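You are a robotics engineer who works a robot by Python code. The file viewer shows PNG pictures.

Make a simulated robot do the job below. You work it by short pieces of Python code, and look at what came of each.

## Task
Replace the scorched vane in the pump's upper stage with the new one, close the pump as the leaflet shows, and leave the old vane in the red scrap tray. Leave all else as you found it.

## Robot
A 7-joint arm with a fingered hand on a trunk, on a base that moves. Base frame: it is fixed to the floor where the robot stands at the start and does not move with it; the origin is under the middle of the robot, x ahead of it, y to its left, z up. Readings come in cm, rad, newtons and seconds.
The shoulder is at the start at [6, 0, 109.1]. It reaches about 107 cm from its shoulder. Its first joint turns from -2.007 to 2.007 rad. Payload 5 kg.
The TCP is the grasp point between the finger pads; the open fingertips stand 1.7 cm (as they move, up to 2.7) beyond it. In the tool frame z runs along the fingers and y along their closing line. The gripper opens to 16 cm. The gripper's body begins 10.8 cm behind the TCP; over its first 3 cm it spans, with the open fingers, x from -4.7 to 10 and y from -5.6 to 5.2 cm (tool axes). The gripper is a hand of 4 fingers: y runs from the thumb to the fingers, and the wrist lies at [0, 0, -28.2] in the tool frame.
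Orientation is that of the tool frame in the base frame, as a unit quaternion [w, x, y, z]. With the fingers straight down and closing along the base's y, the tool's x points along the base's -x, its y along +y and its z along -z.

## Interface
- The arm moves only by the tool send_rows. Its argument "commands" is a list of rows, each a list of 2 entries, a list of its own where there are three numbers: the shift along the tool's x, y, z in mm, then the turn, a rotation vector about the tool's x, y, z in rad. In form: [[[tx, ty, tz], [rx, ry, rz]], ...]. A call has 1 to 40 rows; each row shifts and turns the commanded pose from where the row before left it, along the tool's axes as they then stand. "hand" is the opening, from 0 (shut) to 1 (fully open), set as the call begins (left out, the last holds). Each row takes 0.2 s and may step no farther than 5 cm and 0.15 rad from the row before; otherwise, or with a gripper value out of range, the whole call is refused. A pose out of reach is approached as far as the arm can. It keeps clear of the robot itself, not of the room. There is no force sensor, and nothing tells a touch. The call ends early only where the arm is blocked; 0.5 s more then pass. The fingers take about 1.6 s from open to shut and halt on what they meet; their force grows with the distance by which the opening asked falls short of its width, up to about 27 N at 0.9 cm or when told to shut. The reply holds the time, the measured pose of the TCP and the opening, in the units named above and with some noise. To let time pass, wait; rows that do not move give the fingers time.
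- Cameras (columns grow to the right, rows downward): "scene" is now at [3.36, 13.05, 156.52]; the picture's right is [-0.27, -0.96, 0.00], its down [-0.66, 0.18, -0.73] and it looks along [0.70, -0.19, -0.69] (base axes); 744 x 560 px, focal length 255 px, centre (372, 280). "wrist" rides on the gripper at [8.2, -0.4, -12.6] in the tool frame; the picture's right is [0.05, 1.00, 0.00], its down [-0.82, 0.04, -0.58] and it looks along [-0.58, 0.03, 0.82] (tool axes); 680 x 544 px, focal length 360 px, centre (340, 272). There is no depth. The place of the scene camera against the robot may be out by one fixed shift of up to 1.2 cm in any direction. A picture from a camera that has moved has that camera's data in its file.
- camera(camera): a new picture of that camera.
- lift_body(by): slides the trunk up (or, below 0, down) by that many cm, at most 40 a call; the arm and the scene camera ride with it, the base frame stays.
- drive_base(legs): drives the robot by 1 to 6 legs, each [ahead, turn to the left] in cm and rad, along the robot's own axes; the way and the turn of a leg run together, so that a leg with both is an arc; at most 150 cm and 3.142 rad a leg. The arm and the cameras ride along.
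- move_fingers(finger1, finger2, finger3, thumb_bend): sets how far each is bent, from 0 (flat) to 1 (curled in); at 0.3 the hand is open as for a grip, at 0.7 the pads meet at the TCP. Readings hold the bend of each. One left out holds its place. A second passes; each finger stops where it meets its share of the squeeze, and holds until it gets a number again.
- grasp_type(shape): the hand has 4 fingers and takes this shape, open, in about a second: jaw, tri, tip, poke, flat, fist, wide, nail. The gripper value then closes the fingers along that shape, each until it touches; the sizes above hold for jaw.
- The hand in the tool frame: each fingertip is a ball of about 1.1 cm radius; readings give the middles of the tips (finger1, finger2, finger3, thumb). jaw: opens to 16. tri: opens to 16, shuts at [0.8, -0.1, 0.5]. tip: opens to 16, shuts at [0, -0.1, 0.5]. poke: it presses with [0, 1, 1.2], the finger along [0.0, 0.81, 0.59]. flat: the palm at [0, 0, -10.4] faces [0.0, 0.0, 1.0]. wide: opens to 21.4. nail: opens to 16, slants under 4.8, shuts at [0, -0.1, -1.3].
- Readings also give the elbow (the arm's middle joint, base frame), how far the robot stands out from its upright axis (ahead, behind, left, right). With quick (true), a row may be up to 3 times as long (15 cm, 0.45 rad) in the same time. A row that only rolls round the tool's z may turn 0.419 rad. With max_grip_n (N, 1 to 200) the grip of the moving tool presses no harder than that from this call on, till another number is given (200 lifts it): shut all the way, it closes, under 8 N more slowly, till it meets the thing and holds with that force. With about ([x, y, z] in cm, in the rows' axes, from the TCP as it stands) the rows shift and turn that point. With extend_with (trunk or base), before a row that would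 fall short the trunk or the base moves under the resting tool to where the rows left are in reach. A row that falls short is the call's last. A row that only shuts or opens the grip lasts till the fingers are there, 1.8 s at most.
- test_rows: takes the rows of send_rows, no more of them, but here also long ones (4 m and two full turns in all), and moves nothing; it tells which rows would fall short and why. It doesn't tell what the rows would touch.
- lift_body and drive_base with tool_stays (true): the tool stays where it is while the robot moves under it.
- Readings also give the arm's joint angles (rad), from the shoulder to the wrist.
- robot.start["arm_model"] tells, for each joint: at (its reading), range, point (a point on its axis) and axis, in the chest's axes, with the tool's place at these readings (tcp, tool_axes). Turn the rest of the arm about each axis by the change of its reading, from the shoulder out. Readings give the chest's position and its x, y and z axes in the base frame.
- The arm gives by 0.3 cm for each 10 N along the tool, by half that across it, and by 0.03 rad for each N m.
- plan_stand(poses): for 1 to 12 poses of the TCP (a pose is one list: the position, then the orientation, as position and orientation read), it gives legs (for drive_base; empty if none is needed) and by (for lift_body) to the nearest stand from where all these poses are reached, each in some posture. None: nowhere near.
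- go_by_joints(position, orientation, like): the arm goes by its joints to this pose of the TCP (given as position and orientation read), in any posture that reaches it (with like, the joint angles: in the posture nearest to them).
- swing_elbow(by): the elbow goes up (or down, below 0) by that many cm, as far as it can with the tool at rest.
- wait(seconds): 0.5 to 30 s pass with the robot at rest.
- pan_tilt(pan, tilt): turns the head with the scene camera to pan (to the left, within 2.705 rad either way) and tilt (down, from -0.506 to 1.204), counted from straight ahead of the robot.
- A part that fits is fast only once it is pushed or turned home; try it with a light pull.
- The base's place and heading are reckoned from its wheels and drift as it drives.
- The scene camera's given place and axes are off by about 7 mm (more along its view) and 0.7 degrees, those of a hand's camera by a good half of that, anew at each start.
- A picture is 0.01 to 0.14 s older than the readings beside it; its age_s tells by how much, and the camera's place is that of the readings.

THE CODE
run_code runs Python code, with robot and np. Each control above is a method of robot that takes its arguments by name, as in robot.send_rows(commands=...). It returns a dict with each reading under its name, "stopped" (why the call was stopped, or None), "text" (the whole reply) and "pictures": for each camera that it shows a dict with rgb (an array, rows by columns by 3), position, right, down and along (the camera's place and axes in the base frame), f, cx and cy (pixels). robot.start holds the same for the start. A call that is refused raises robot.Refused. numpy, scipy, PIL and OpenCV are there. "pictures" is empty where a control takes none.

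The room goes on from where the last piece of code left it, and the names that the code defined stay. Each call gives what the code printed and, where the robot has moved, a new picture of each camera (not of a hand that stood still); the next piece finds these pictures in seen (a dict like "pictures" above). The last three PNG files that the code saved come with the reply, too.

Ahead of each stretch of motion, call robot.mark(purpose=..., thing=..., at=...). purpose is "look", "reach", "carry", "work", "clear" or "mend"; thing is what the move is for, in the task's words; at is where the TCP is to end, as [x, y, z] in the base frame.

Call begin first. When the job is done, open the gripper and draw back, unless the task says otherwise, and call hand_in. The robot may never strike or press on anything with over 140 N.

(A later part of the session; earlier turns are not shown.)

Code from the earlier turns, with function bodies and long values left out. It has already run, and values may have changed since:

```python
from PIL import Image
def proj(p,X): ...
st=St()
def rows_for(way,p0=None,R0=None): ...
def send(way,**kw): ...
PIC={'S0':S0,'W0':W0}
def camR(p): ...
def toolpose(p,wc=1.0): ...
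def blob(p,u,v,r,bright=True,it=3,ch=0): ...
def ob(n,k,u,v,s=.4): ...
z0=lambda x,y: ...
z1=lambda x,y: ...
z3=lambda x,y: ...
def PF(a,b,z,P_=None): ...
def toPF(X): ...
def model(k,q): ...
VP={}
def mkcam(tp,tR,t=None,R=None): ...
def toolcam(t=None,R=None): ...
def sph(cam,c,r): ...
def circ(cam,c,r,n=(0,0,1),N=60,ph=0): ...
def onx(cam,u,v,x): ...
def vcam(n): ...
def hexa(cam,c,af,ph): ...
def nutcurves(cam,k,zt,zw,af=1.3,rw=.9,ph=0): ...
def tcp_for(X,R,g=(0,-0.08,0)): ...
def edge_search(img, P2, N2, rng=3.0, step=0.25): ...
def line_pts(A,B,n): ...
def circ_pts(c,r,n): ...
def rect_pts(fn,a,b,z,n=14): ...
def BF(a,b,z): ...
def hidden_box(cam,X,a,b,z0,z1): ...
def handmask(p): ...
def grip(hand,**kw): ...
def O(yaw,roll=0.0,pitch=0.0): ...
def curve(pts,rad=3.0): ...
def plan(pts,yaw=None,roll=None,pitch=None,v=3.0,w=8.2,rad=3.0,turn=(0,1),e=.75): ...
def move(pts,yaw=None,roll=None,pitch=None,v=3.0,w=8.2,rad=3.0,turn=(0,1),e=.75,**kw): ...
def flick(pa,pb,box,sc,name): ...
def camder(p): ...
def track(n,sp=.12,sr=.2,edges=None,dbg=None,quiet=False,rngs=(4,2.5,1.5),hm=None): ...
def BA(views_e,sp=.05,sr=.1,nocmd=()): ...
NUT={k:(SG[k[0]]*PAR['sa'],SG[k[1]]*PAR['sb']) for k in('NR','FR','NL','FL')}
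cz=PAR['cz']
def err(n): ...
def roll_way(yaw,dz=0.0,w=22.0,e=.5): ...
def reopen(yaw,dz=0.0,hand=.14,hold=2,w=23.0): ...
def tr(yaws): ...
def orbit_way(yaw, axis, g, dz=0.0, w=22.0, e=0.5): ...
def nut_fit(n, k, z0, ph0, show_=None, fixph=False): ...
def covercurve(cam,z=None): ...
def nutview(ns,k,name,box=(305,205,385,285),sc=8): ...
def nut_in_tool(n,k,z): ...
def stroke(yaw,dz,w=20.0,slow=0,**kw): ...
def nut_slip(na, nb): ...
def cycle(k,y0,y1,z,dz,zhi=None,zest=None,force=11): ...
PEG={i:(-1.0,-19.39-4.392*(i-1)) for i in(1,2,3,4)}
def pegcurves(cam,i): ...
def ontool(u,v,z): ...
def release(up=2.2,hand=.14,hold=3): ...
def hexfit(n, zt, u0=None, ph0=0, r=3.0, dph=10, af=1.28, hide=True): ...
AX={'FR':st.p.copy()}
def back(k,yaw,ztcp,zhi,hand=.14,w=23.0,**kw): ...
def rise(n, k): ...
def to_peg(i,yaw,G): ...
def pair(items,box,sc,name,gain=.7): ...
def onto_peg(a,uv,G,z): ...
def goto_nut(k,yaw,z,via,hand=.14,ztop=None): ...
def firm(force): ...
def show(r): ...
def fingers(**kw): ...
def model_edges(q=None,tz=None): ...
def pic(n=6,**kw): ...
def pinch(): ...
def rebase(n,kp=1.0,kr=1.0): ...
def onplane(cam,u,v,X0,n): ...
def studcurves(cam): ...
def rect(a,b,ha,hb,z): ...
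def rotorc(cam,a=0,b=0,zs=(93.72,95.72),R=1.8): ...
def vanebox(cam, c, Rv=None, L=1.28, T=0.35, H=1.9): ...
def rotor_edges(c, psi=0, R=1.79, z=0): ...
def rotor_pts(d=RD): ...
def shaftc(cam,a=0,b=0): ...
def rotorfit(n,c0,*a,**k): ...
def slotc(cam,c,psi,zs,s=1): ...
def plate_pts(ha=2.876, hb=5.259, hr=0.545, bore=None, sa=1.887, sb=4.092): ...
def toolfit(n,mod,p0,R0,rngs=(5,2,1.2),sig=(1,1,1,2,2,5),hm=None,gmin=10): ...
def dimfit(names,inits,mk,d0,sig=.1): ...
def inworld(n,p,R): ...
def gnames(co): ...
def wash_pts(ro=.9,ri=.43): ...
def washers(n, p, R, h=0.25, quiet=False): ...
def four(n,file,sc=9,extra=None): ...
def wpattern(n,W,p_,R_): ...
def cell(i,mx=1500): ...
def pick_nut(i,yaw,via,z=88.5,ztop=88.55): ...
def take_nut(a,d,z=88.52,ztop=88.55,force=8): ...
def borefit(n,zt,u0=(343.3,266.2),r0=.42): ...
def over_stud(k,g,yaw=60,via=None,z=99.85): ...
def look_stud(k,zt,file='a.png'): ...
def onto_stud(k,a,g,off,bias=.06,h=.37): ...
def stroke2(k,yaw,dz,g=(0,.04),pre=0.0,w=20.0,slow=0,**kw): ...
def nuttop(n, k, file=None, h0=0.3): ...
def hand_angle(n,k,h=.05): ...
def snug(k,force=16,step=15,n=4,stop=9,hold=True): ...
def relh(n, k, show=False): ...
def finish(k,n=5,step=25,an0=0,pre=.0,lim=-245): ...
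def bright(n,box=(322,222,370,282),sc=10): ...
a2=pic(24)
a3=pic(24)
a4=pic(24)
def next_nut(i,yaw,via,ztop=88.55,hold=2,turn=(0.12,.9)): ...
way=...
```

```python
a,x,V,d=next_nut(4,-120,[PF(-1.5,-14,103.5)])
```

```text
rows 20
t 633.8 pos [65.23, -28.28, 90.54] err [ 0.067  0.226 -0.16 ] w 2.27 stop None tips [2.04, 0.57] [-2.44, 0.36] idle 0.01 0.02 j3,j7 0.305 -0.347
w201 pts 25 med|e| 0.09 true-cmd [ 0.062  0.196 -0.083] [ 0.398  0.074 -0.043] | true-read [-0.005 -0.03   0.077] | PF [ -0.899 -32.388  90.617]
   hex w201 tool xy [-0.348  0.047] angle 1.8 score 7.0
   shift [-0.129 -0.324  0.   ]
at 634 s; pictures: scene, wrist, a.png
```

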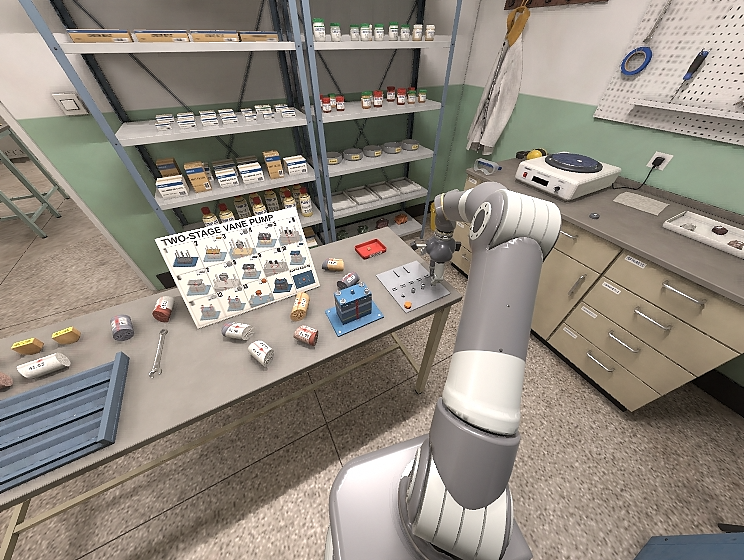

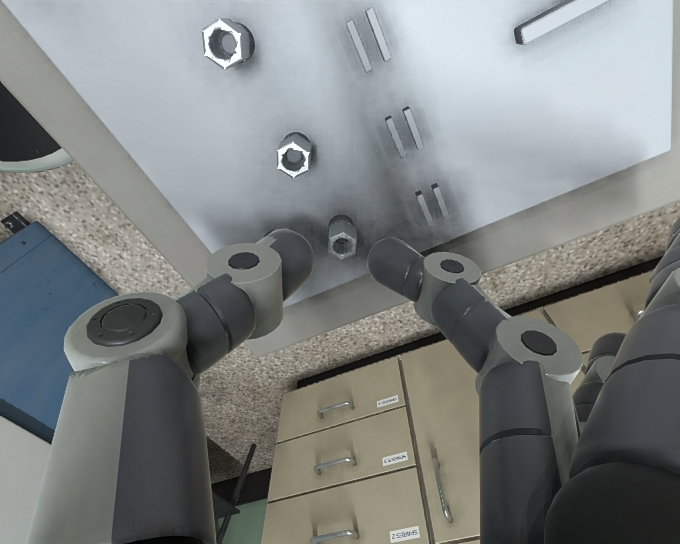

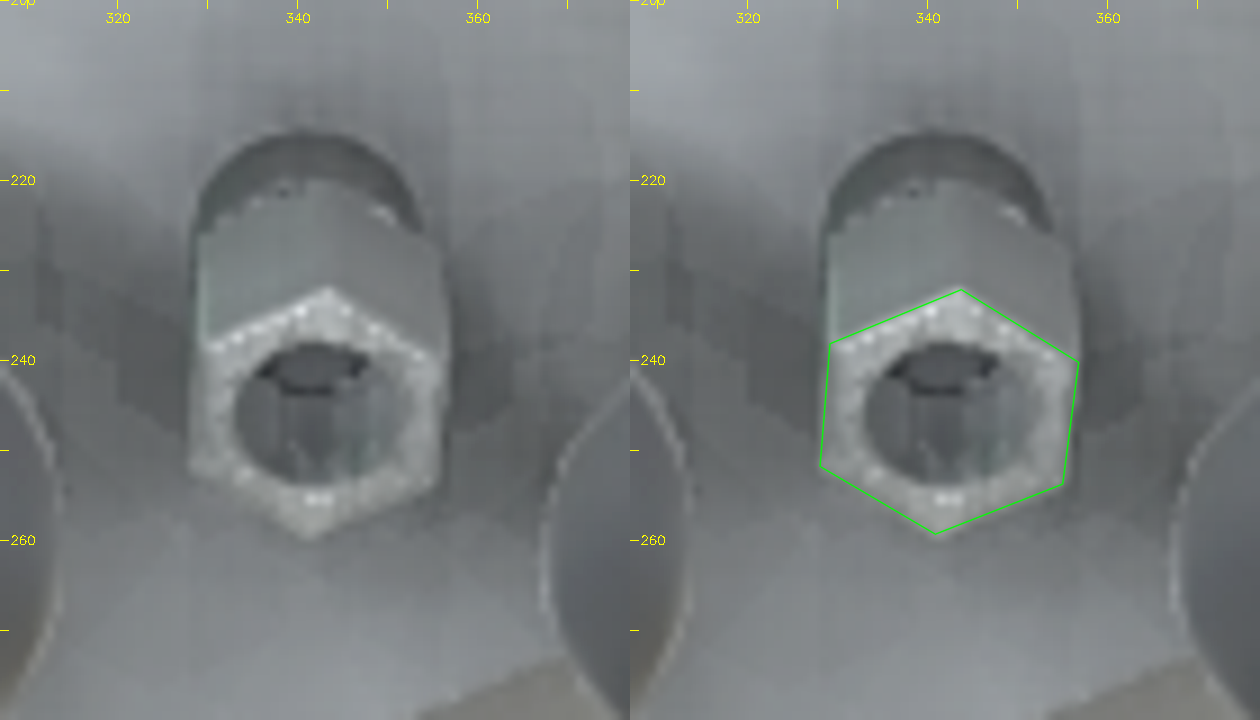

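```python
def take2(a,d,z=88.62,ztop=88.55):
    dz=z-VP[a][0][2]
    r=move([st.p+np.r_[.85*d[:2],dz]],v=.6)
    b=pic(6); x,V=hexfit(b,VP[b][0][2]-ztop,r=4)
    if abs(x[0])>.13 or abs(x[1]-.07)>.17:
        r=move([st.p+st.R.apply([x[0],x[1]-.07,0])*.8])
    r=pinch()
    c=pic(8); zt=VP[c][0][2]-ztop; x,V=hexfit(c,zt,r=4)
    pair([(PIC[b],[]),(PIC[c],[]),(PIC[c],[V])],(312,220,376,295),8,'a.png')
    return b,c,x,V,zt
b,c,x,V,zt=take2(a,d); print(zt)
```

```text
t 635.2 pos [65.05, -28.58, 88.52] err [-0.004  0.201 -0.183] w 2.27 stop None tips [2.04, 0.57] [-2.44, 0.36] idle 0.01 0.02 j3,j7 0.3 -0.332
w202 pts 17 med|e| 0.07 true-cmd [ 0.074  0.25  -0.101] [ 0.373  0.071 -0.032] | true-read [0.078 0.048 0.082] | PF [ -1.04  -32.584  88.602]
   hex w202 tool xy [-0.097  0.085] angle 1.3 score 7.2
  fingers t 636.5 bend [0.0, 0.67, 0.0, 0.7] tips [1.73, 0.65] [-1.42, 0.38]
w203 pts 16 med|e| 0.05 true-cmd [ 0.009  0.266 -0.039] [ 0.378  0.027 -0.051] | true-read [ 0.122  0.095 -0.046] | PF [ -1.101 -32.554  88.664]
   hex w203 tool xy [-0.149  0.217] angle -1.3 score 7.0
0.11415279010199697
at 636 s; pictures: scene, wrist, a.png
```

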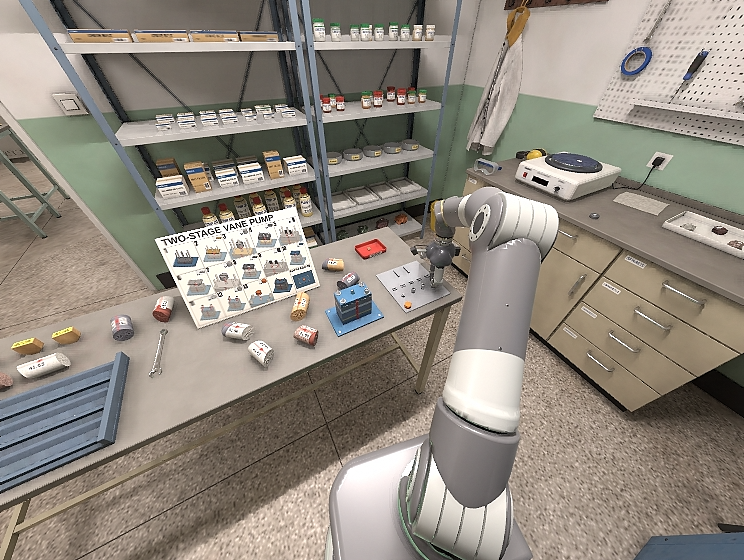

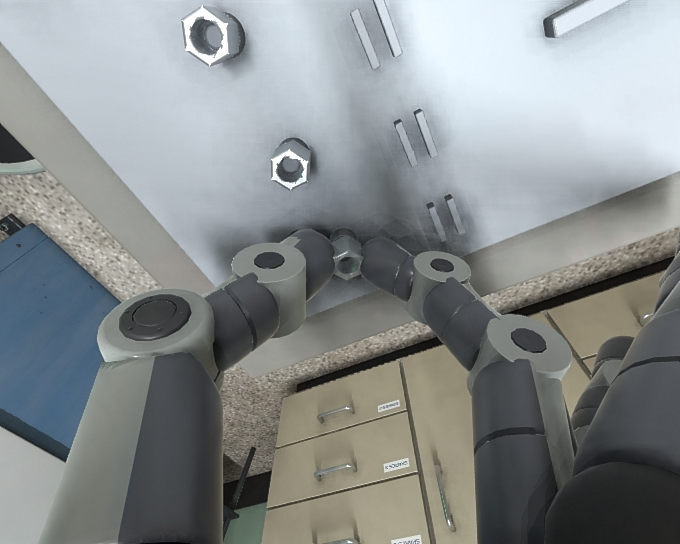

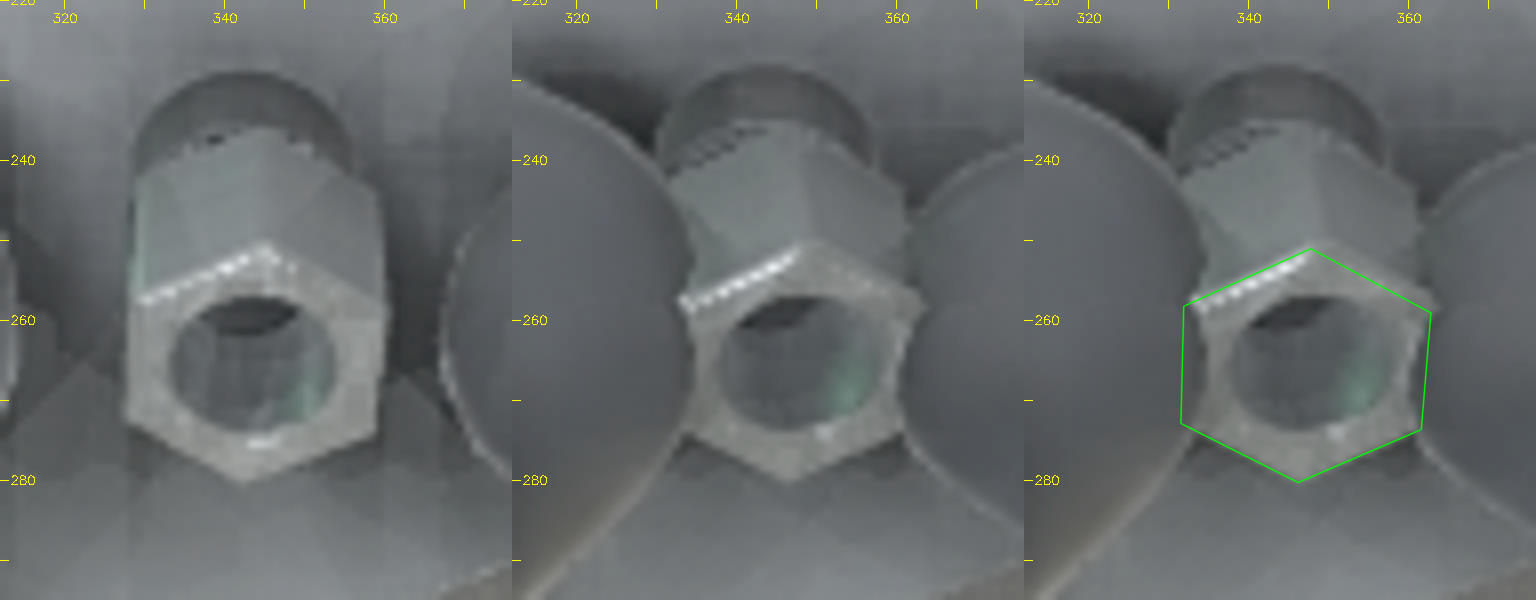

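```python
robot.mark(purpose='carry',thing='nut',at=PF(*NUT['FL'],99.0).tolist())
p0=st.p.copy(); r=send([(p0+[0,0,h],st.R) for h in(.15,.45,.9,1.5)])
e=pic(16); g,Cc=borefit(e,zt,u0=(346.5,265.5)); print(g)
pair([(PIC['w162'],[]),(PIC[e],[]),(PIC[e],[Cc])],(318,222,374,290),9,'a.png')
```

```text
t 637.6 pos [65.07, -28.61, 89.97] err [ 0.016  0.171 -0.233] w 12.82 stop None tips [1.95, 0.72] [-1.19, 0.38] idle 0.0 0.0 j3,j7 0.298 -0.347
w204 pts 17 med|e| 0.10 true-cmd [ 0.118  0.15  -0.163] [ 0.36   0.05  -0.031] | true-read [ 0.102 -0.021  0.07 ] | PF [ -1.018 -32.691  90.04 ]
[-0.05   0.35   0.114]
at 638 s; pictures: scene, wrist, a.png
```

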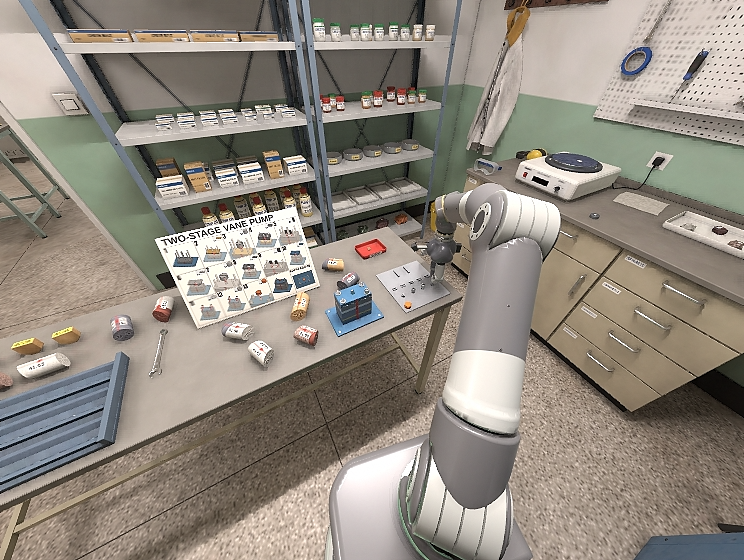

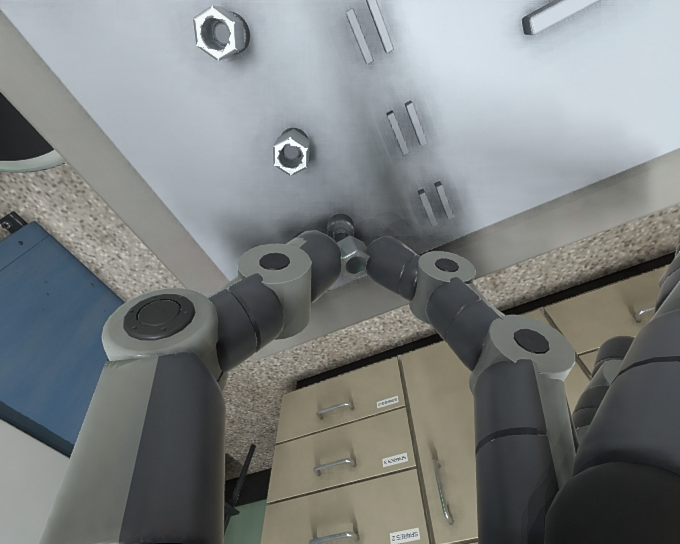

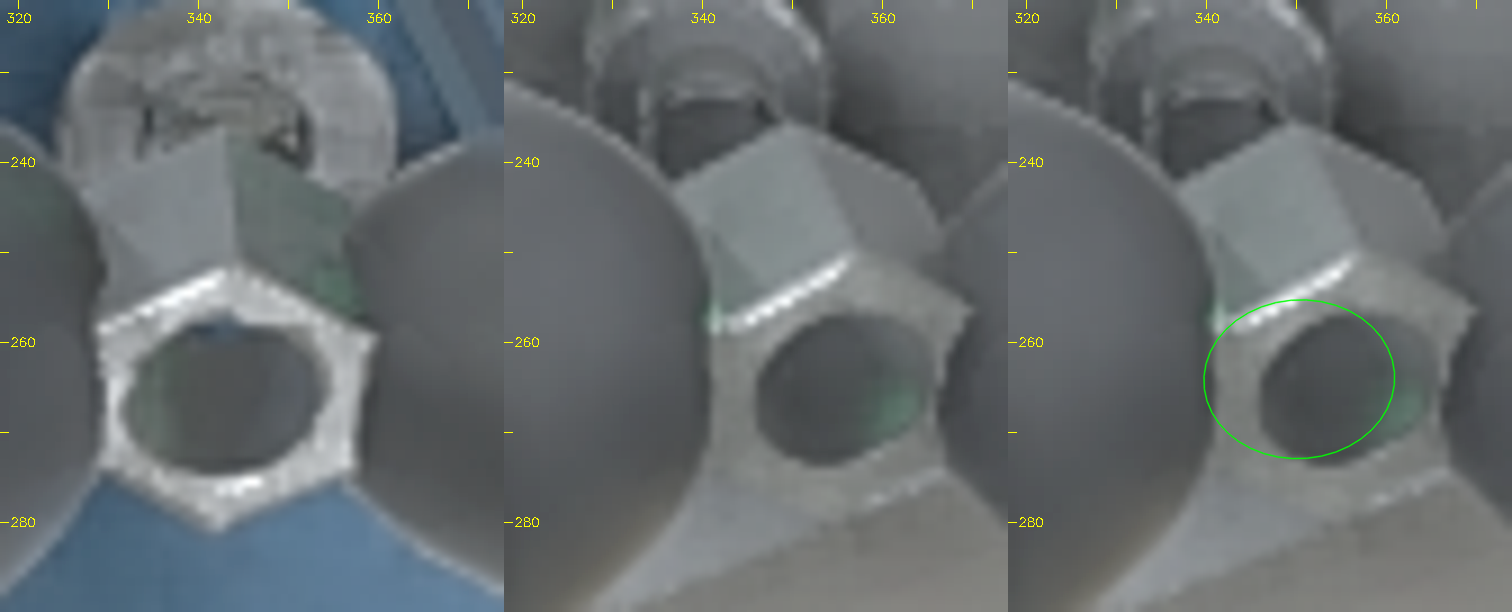

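```python
robot.mark(purpose='mend',thing='nut',at=p0.tolist())
sh=st.R.apply([0,-.22,0]); sh[2]=0
r=send([(p0+sh*f+[0,0,h],st.R) for f,h in((.6,1.3),(1,.9),(1,.5),(.8,.2),(.6,.03))])
e=pic(8)
pair([(PIC[b],[]),(PIC[c],[]),(PIC[e],[])],(312,220,376,295),8,'a.png')
```

```text
t 638.9 pos [64.9, -28.51, 88.67] err [-0.028  0.231 -0.063] w 12.82 stop None tips [1.95, 0.72] [-1.19, 0.38] idle 0.0 0.0 j3,j7 0.297 -0.333
w205 pts 16 med|e| 0.08 true-cmd [-0.024  0.232 -0.017] [ 0.425  0.084 -0.101] | true-read [0.004 0.001 0.046] | PF [ -1.254 -32.515  88.716]
at 639 s; pictures: scene, wrist, a.png
```

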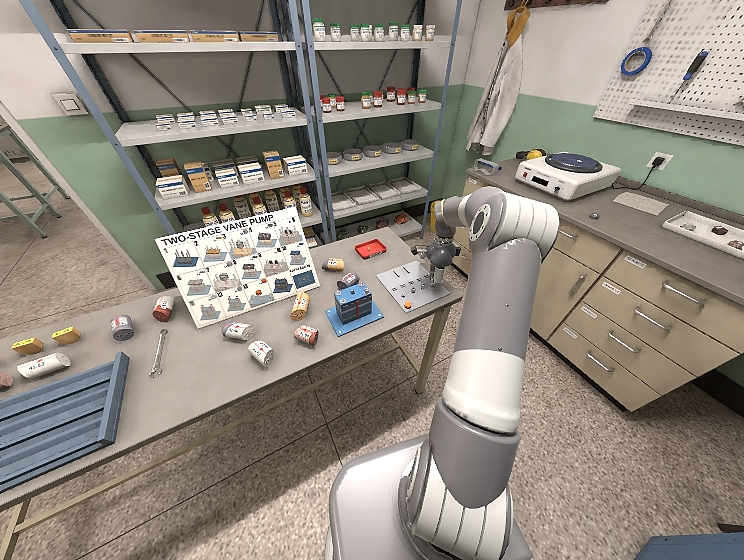

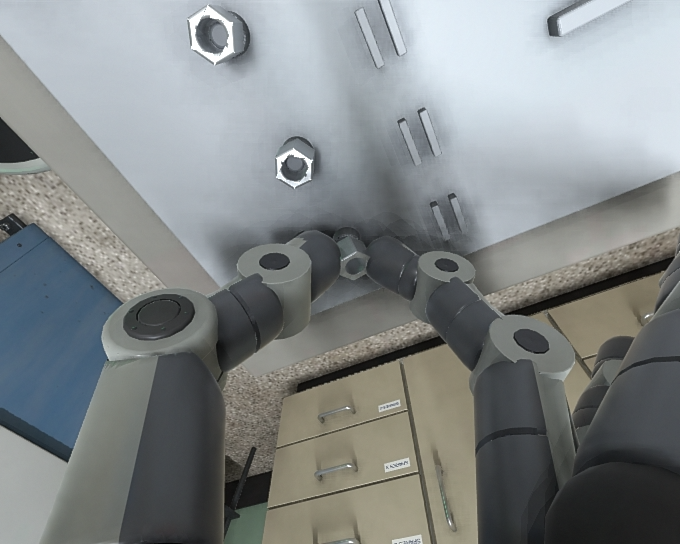

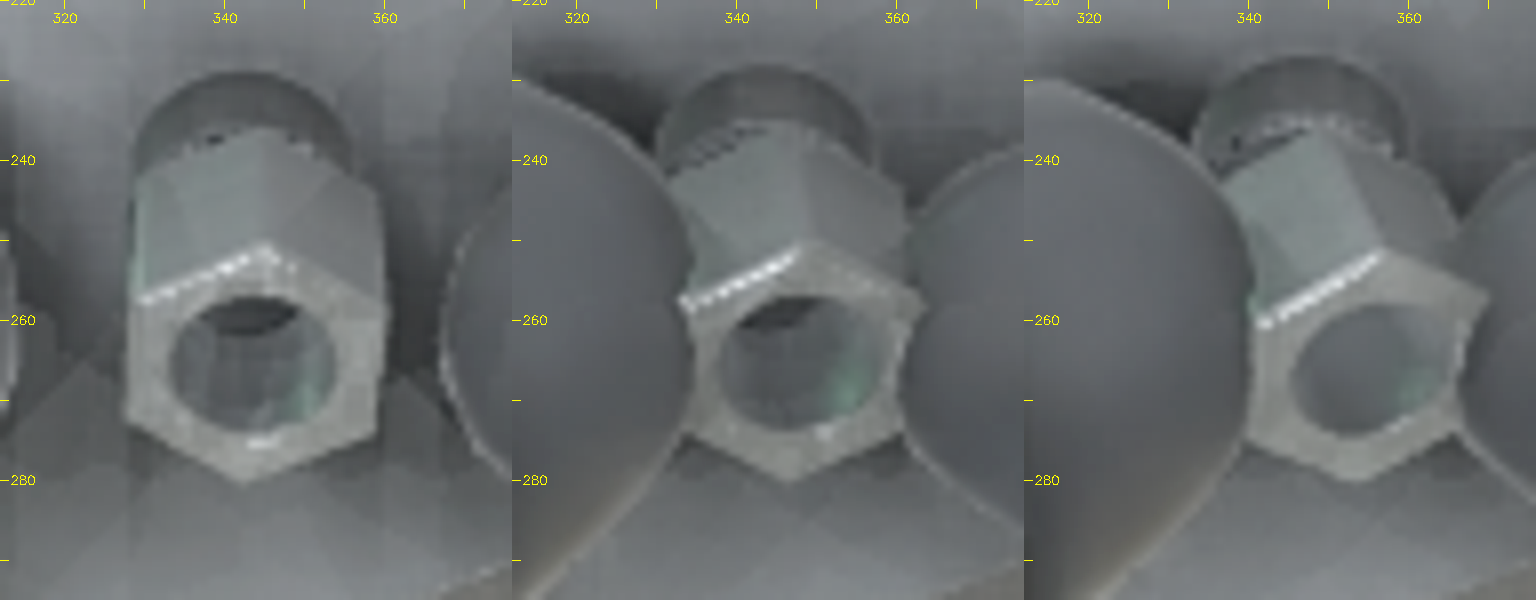

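```python
p1=st.p.copy(); xs=st.R.apply([-.06,.06,0]); xs[2]=0
r=send([(p1,st.R),(p1+[0,0,-.01],st.R),(p0+.5*xs+[0,0,-.03],st.R),(p0+xs+[0,0,-.05],st.R)],hand=.12,max_grip_n=10)
b=pic(8); x,V=hexfit(b,VP[b][0][2]-88.55,r=4)
pair([(PIC[e],[]),(PIC[b],[]),(PIC[b],[V])],(312,220,376,295),8,'a.png')
```

```text
t 640.8 pos [65.09, -28.66, 88.63] err [-0.002  0.197 -0.023] w 2.04 stop None tips [2.03, 0.65] [-2.13, 0.46] idle 0.01 0.02 j3,j7 0.295 -0.335
w206 pts 17 med|e| 0.11 true-cmd [ 0.081  0.29  -0.066] [ 0.344  0.087 -0.092] | true-read [ 0.084  0.094 -0.043] | PF [ -1.002 -32.628  88.587]
   hex w206 tool xy [-0.063  0.065] angle -3.0 score 8.0
at 641 s; pictures: scene, wrist, a.png
```

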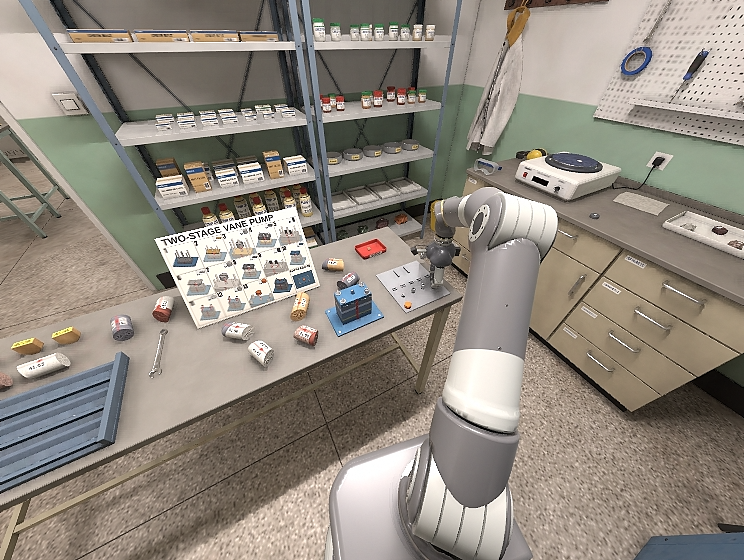

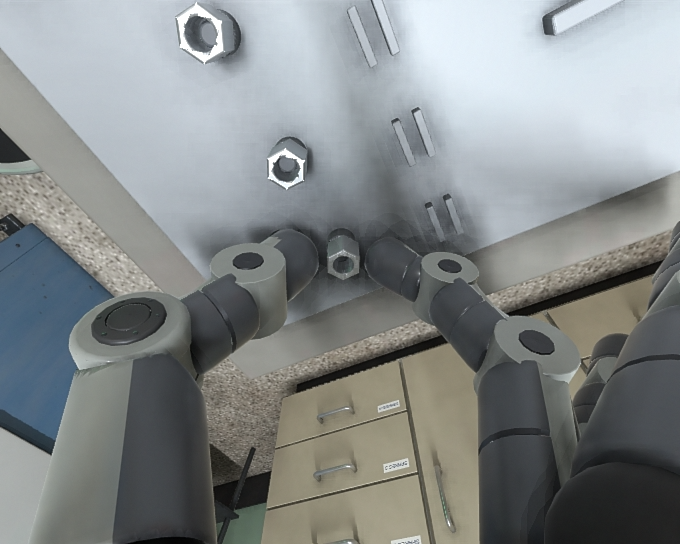

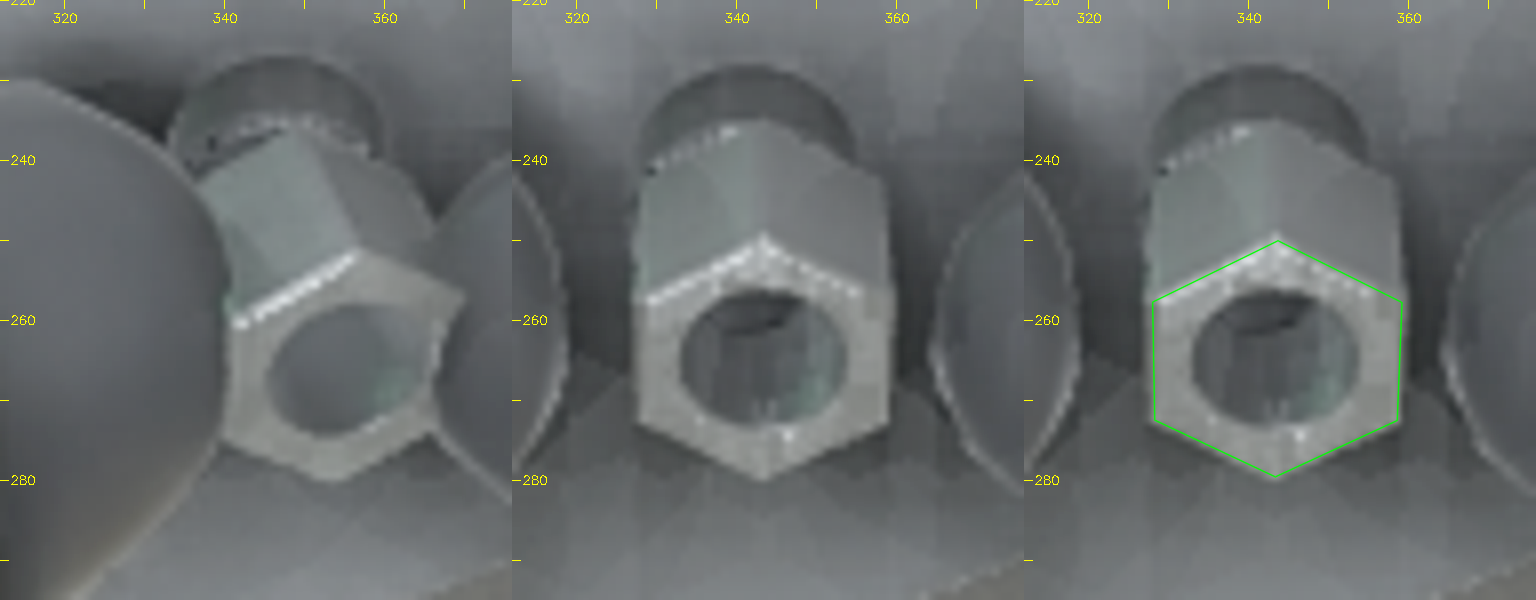

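```python
robot.mark(purpose='reach',thing='nut',at=st.p.tolist())
r=firm(8)
c=pic(8); zt=VP[c][0][2]-88.55; x,V=hexfit(c,zt,r=4)
robot.mark(purpose='carry',thing='nut',at=PF(*NUT['FL'],99.0).tolist())
p0=st.p.copy(); r=send([(p0+[0,0,h],st.R) for h in(.15,.45,.9,1.5)])
e=pic(16); g,Cc=borefit(e,zt,u0=V[:6].mean(0)); print(g)
pair([(PIC[c],[]),(PIC[e],[]),(PIC[e],[Cc])],(318,222,374,290),9,'a.png')
```

```text
t 642.7 pos [65.09, -28.66, 88.63] err [-0.002  0.197 -0.023] w 1.03 stop None tips [1.37, 0.54] [-1.69, 0.38] idle 0.18 0.22 j3,j7 0.295 -0.333
  fingers t 643.7 bend [0.12, 0.68, 0.14, 0.67] tips [1.37, 0.54] [-1.69, 0.38]
  fingers t 644.6 bend [0.02, 0.68, 0.07, 0.67] tips [1.37, 0.54] [-1.69, 0.38]
  fingers t 645.5 bend [0.0, 0.68, 0.07, 0.67] tips [1.37, 0.54] [-1.69, 0.38]
w207 pts 16 med|e| 0.08 true-cmd [ 0.083  0.3   -0.069] [ 0.344  0.058 -0.081] | true-read [ 0.086  0.103 -0.046] | PF [ -0.999 -32.619  88.584]
   hex w207 tool xy [-0.104 -0.066] angle -4.5 score 6.8
t 646.7 pos [65.1, -28.72, 89.99] err [ 0.008  0.137 -0.163] w 13.4 stop None tips [1.37, 0.54] [-1.69, 0.38] idle 0.0 0.07 j3,j7 0.295 -0.353
w208 pts 17 med|e| 0.08 true-cmd [ 0.065  0.159 -0.137] [ 0.355  0.03  -0.035] | true-read [0.057 0.022 0.026] | PF [ -1.047 -32.753  90.016]
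[-0.088 -0.044  0.034]
at 647 s; pictures: scene, wrist, a.png
```

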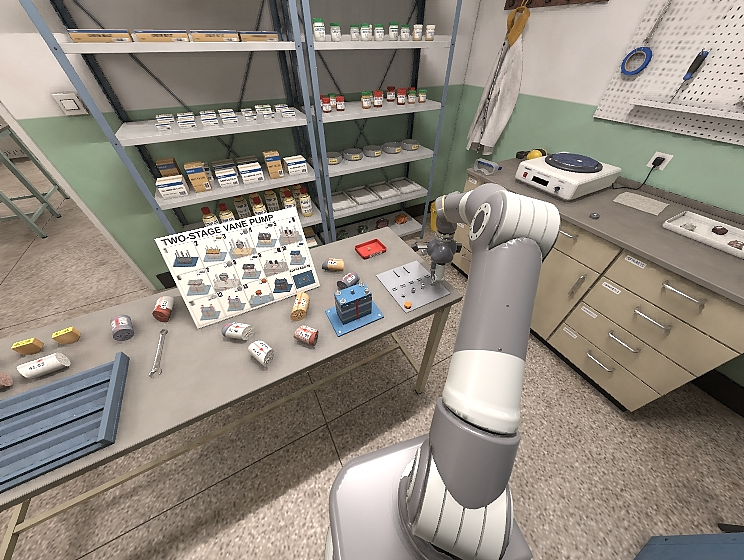

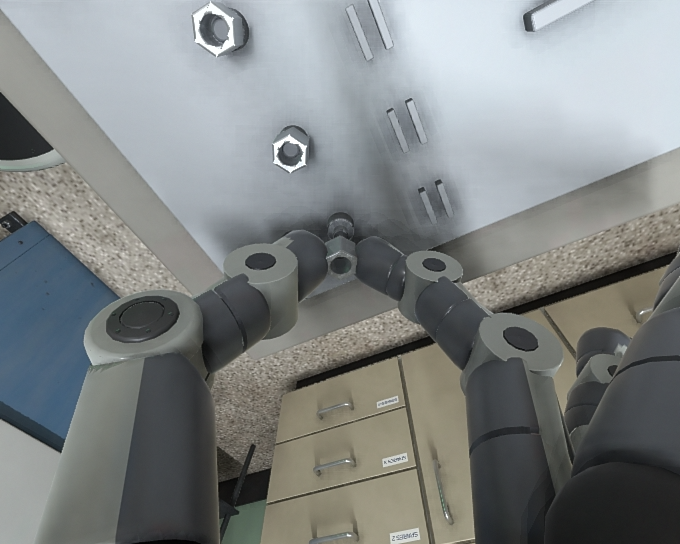

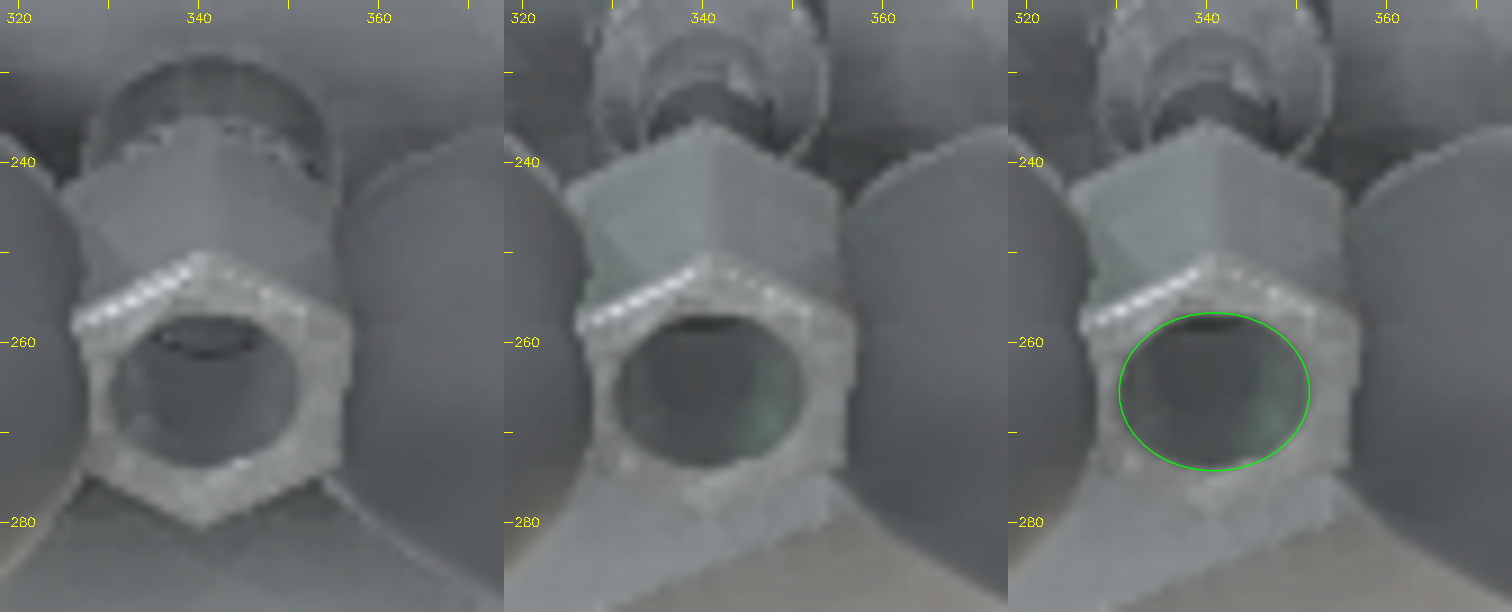

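```python
def over_stud2(k,g,yaw=60,z=99.9):
    t=PF(*NUT[k],z)-O(yaw).apply([g[0],g[1],0])
    w=toPF(st.p)
    r=move([st.p+[0,0,7.5],PF(w[0],max(w[1]+6,-19),102),np.r_[t[:2],103],t],yaw=yaw,turn=(0.08,.88),v=2.8,rad=3.5,e=.92)
    return look_stud(k,g[2])
rebase(e,.6,.6)
a,g,off=over_stud2('FL',g)
```

```text
t 653.2 pos [59.87, 7.84, 99.82] err [-0.331 -0.029 -0.08 ] w 13.4 stop None tips [1.37, 0.54] [-1.69, 0.38] idle 0.0 0.07 j3,j7 1.0 -2.676
w209 pts 30 med|e| 0.11 true-cmd [-0.266 -0.008  0.015] [ 0.172 -0.079  0.145] | true-read [0.065 0.02  0.095] | PF [ 1.544  4.086 99.915]
   nut in tool [-0.077 -0.045  0.034] off stud (a,b) [-0.267  0.038] nut top over seat 1.42
at 653 s; pictures: scene, wrist, a.png
```

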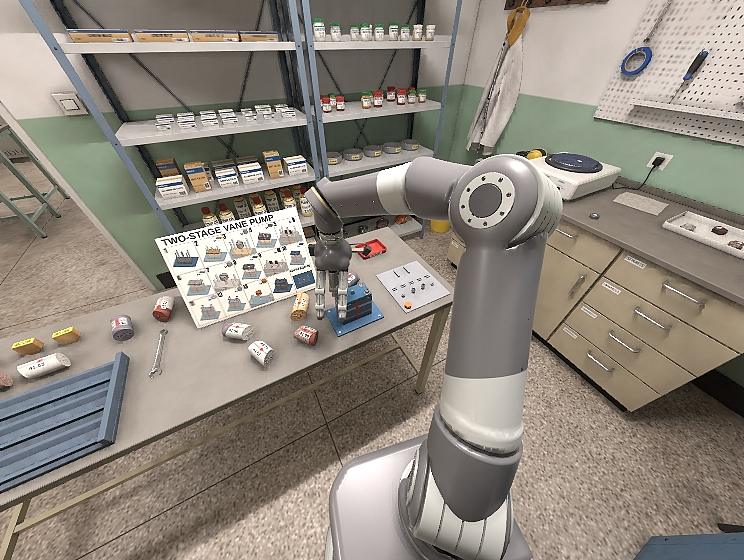

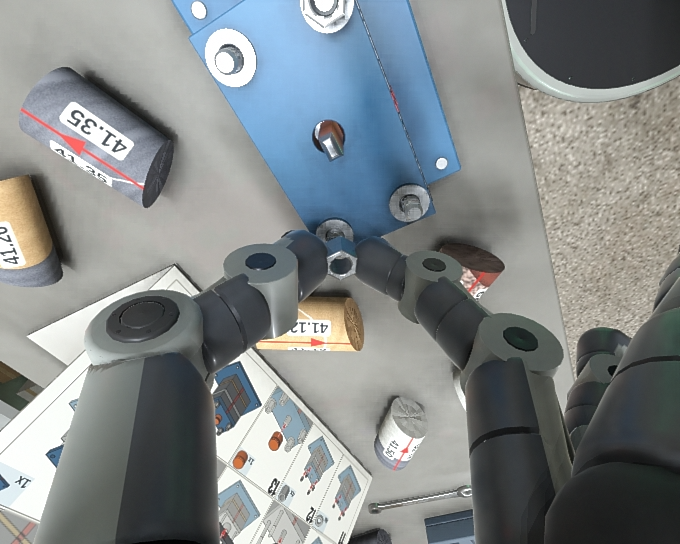

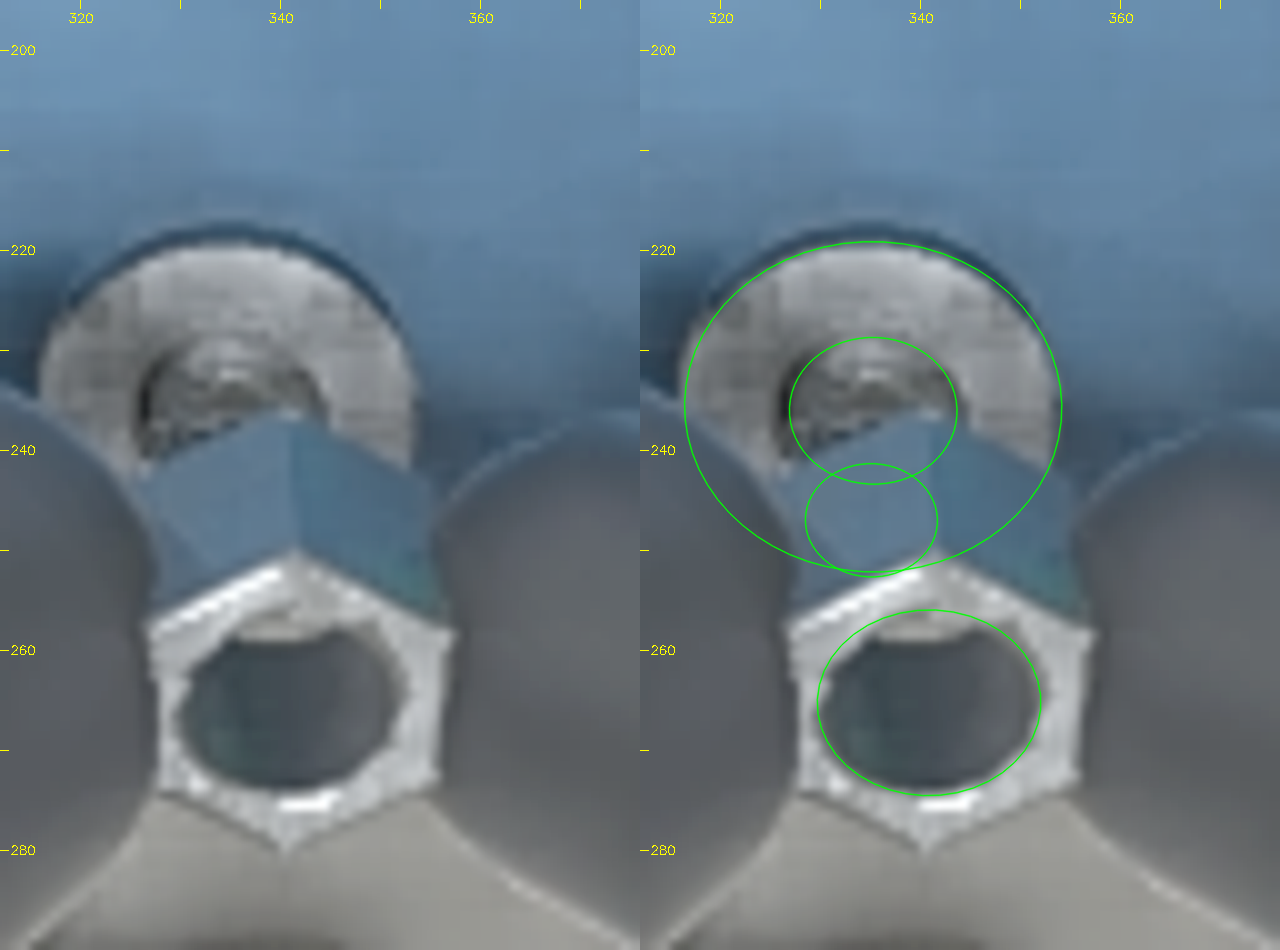

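```python
a,g,off=onto_stud('FL',a,g,off*1.1,bias=.03,h=.42)
print(toPF(VP[a][0]))
```

```text
t 655.1 pos [60.25, 7.94, 99.08] err [-0.256  0.022  0.183] w 13.4 stop None tips [1.37, 0.54] [-1.69, 0.33] idle 0.0 0.07 j3,j7 0.99 -2.663
w210 pts 28 med|e| 0.15 true-cmd [-0.253 -0.062  0.246] [ 0.176 -0.067  0.094] | true-read [ 0.003 -0.084  0.064] | PF [ 1.853  4.015 99.144]
   nut in tool [-0.095 -0.063  0.034] off stud (a,b) [ 0.068 -0.026] nut top over seat 0.65
[ 1.853  4.015 99.144]
at 655 s; pictures: scene, wrist, a.png
```

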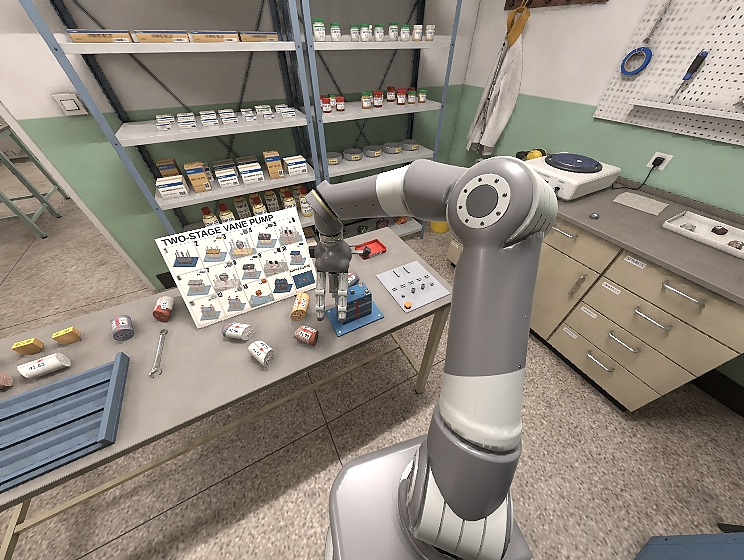

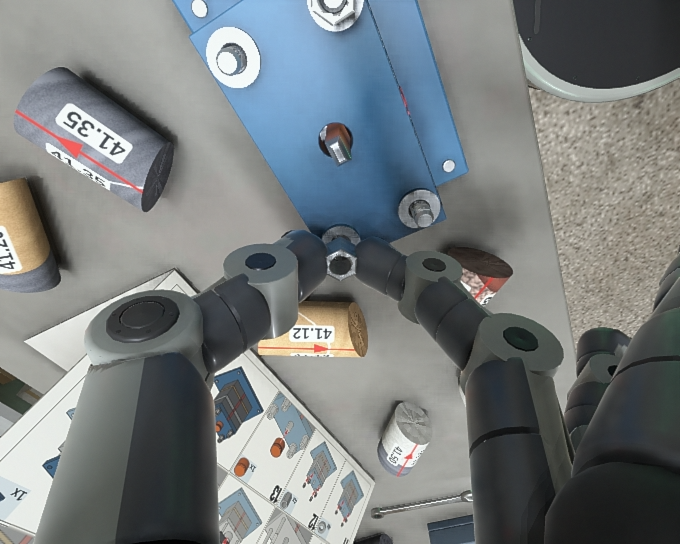

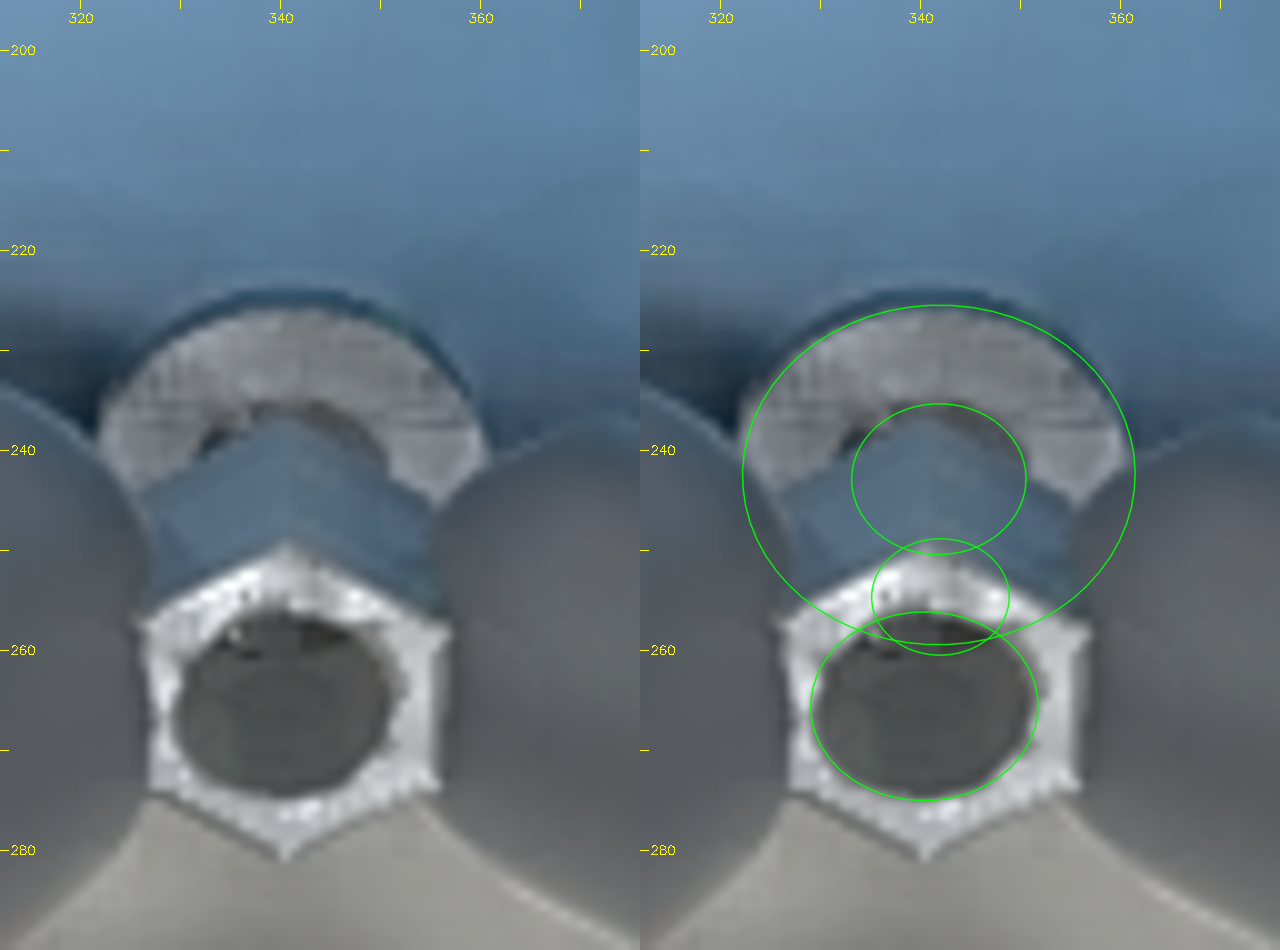

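```python
for n in ['w%d'%i for i in list(range(73,90))+list(range(162,175))+[209,210]]:
    if n in VP:
        t=PIC[n]['tips']; yaw=np.degrees((VP[n][1]*O(-90).inv()).as_rotvec()[2])-90
        print(n,'yaw %.0f'%yaw,'gap %.1f'%(t[1][1]-t[3][1]),'cmd',np.round(PIC[n]['cp'],2),'true-cmd',np.round(VP[n][0]-PIC[n]['cp'],2),'rot',np.round(np.degrees((VP[n][1]*PIC[n]['cR'].inv()).as_rotvec()),2))
```

```text
w73 yaw -240 gap 4.4 cmd [ 60.25   8.   100.3 ] true-cmd [0.17 0.01 0.03] rot [-0.11 -0.04 -0.28]
w74 yaw -240 gap 4.4 cmd [60.15  7.97 98.63] true-cmd [ 0.04 -0.    0.05] rot [-0.08 -0.03 -0.21]
w75 yaw -240 gap 4.5 cmd [60.2   7.96 98.62] true-cmd [ 0.04 -0.12 -0.01] rot [-0.01  0.24 -0.12]
w76 yaw -241 gap 4.8 cmd [60.2   7.96 98.62] true-cmd [ 0.13 -0.09  0.08] rot [-0.14  0.01 -0.59]
w77 yaw -240 gap 4.6 cmd [60.2   7.96 98.63] true-cmd [ 0.02 -0.06  0.12] rot [ 0.2   0.13 -0.34]
w78 yaw -241 gap 4.5 cmd [60.2   7.96 98.66] true-cmd [0.03 0.01 0.09] rot [ 0.09  0.19 -0.59]
w79 yaw 59 gap 3.1 cmd [60.2   7.96 98.78] true-cmd [ 0.24 -0.12  0.16] rot [-0.23 -0.08 -0.77]
w80 yaw 59 gap 3.1 cmd [60.2   7.96 98.78] true-cmd [ 0.18 -0.12  0.21] rot [-0.18 -0.14 -0.71]
w81 yaw 59 gap 3.0 cmd [60.2   7.96 99.13] true-cmd [ 0.16 -0.12 -0.05] rot [-0.18 -0.08 -0.72]
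w82 yaw -240 gap 4.5 cmd [60.2   7.96 98.66] true-cmd [0.11 0.02 0.07] rot [-0.11 -0.   -0.28]
w83 yaw 59 gap 3.2 cmd [60.2   7.96 98.78] true-cmd [ 0.25 -0.16  0.19] rot [ 0.01  0.05 -0.63]
w84 yaw 59 gap 3.1 cmd [60.2   7.96 98.78] true-cmd [ 0.15 -0.12  0.23] rot [-0.02  0.09 -0.79]
w85 yaw 59 gap 3.1 cmd [60.2   7.96 99.33] true-cmd [ 0.13 -0.09  0.02] rot [-0.01  0.1  -0.81]
w86 yaw -241 gap 4.6 cmd [60.2   7.96 98.66] true-cmd [ 0.07 -0.02  0.21] rot [ 0.06  0.17 -0.71]
w87 yaw -1 gap 3.1 cmd [60.2   7.96 98.76] true-cmd [ 0.08 -0.3   0.17] rot [-0.23  0.18 -0.82]
w88 yaw -1 gap 3.0 cmd [60.2   7.96 98.76] true-cmd [ 0.06 -0.23  0.2 ] rot [-0.24  0.19 -0.98]
w89 yaw -1 gap 3.1 cmd [60.2   7.96 99.31] true-cmd [ 0.08 -0.01  0.16] rot [-0.19  0.23 -0.87]
w162 yaw 60 gap 3.1 cmd [58.32 -0.94 99.85] true-cmd [-0.01 -0.06  0.04] rot [ 0.01  0.04 -0.09]
w163 yaw 60 gap 3.1 cmd [58.36 -0.81 98.75] true-cmd [-0.02  0.02  0.05] rot [ 0.02  0.02 -0.07]
w164 yaw -240 gap 3.0 cmd [58.38 -0.84 98.59] true-cmd [-0.34  0.29  0.12] rot [ 0.38  0.24 -0.29]
w165 yaw -240 gap 4.3 cmd [58.38 -0.84 98.59] true-cmd [ 0.04 -0.09  0.08] rot [ 0.23 -0.18  0.2 ]
w166 yaw 57 gap 4.6 cmd [58.29 -0.82 98.66] true-cmd [ 0.01 -0.06  0.07] rot [-0.02  0.1   0.03]
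w167 yaw 57 gap 3.6 cmd [58.29 -0.82 98.66] true-cmd [ 0.04 -0.07  0.16] rot [-0.07 -0.14 -0.01]
w168 yaw -240 gap 3.4 cmd [58.32 -0.8  98.59] true-cmd [-0.03  0.09  0.39] rot [ 0.2  -0.22 -0.35]
w169 yaw 53 gap 4.6 cmd [58.29 -0.82 98.84] true-cmd [ 0.01 -0.04  0.03] rot [0.18 0.02 0.17]
w170 yaw -240 gap 3.2 cmd [58.32 -0.8  98.77] true-cmd [0.14 0.08 0.05] rot [-0.06 -0.08 -0.07]
w171 yaw 60 gap 4.6 cmd [58.29 -0.82 98.76] true-cmd [ 0.03 -0.14  0.1 ] rot [ 0.06 -0.07  0.04]
w172 yaw -240 gap 3.1 cmd [58.32 -0.8  98.69] true-cmd [0.18 0.06 0.16] rot [ 0.23  0.07 -0.07]
w173 yaw 60 gap 4.6 cmd [58.29 -0.82 98.68] true-cmd [-0.06 -0.08  0.24] rot [ 0.11 -0.09 -0.04]
w174 yaw -120 gap 3.1 cmd [58.2  -0.87 98.67] true-cmd [-0.08  0.07  0.  ] rot [0.13 0.48 0.08]
w209 yaw 60 gap 3.1 cmd [60.2   7.87 99.9 ] true-cmd [-0.27 -0.01  0.02] rot [ 0.17 -0.08  0.14]
w210 yaw 60 gap 3.1 cmd [60.51  7.92 98.9 ] true-cmd [-0.25 -0.06  0.25] rot [ 0.18 -0.07  0.09]
at 655 s; pictures: none, as the robot has not moved
```

```python
AX['FL']=PF(*NUT['FL'],98.8)-np.array([-.255,-.04,0])
robot.mark(purpose='work',thing='nut',at=PF(*NUT['FL'],98.85).tolist())
r=stroke2('FL',-240,-.09,g=(-.09,-.04),pre=0,slow=24,w=17)
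a=pic(10); print(nut_in_tool(a,'FL',cz+1.95)); h,an=nuttop(a,'FL','a.png')
```

```text
t 659.6 pos [60.17, 7.98, 98.61] err [-0.386  0.095 -0.197] w 13.27 stop None tips [1.19, 0.56] [-1.57, 0.27] idle 0.0 0.07 j3,j7 0.061 2.229
w211 pts 38 med|e| 0.23 true-cmd [-0.306 -0.056 -0.108] [0.107 0.005 0.214] | true-read [ 0.08  -0.15   0.089] | PF [ 1.845  3.99  98.699]
[-0.067 -0.089 -0.259]
   nut FL over seat 0.08 side px 0.0 angle in hand -9.9 score 7.0 centre px [339.867 263.442]
at 660 s; pictures: scene, wrist, a.png
```

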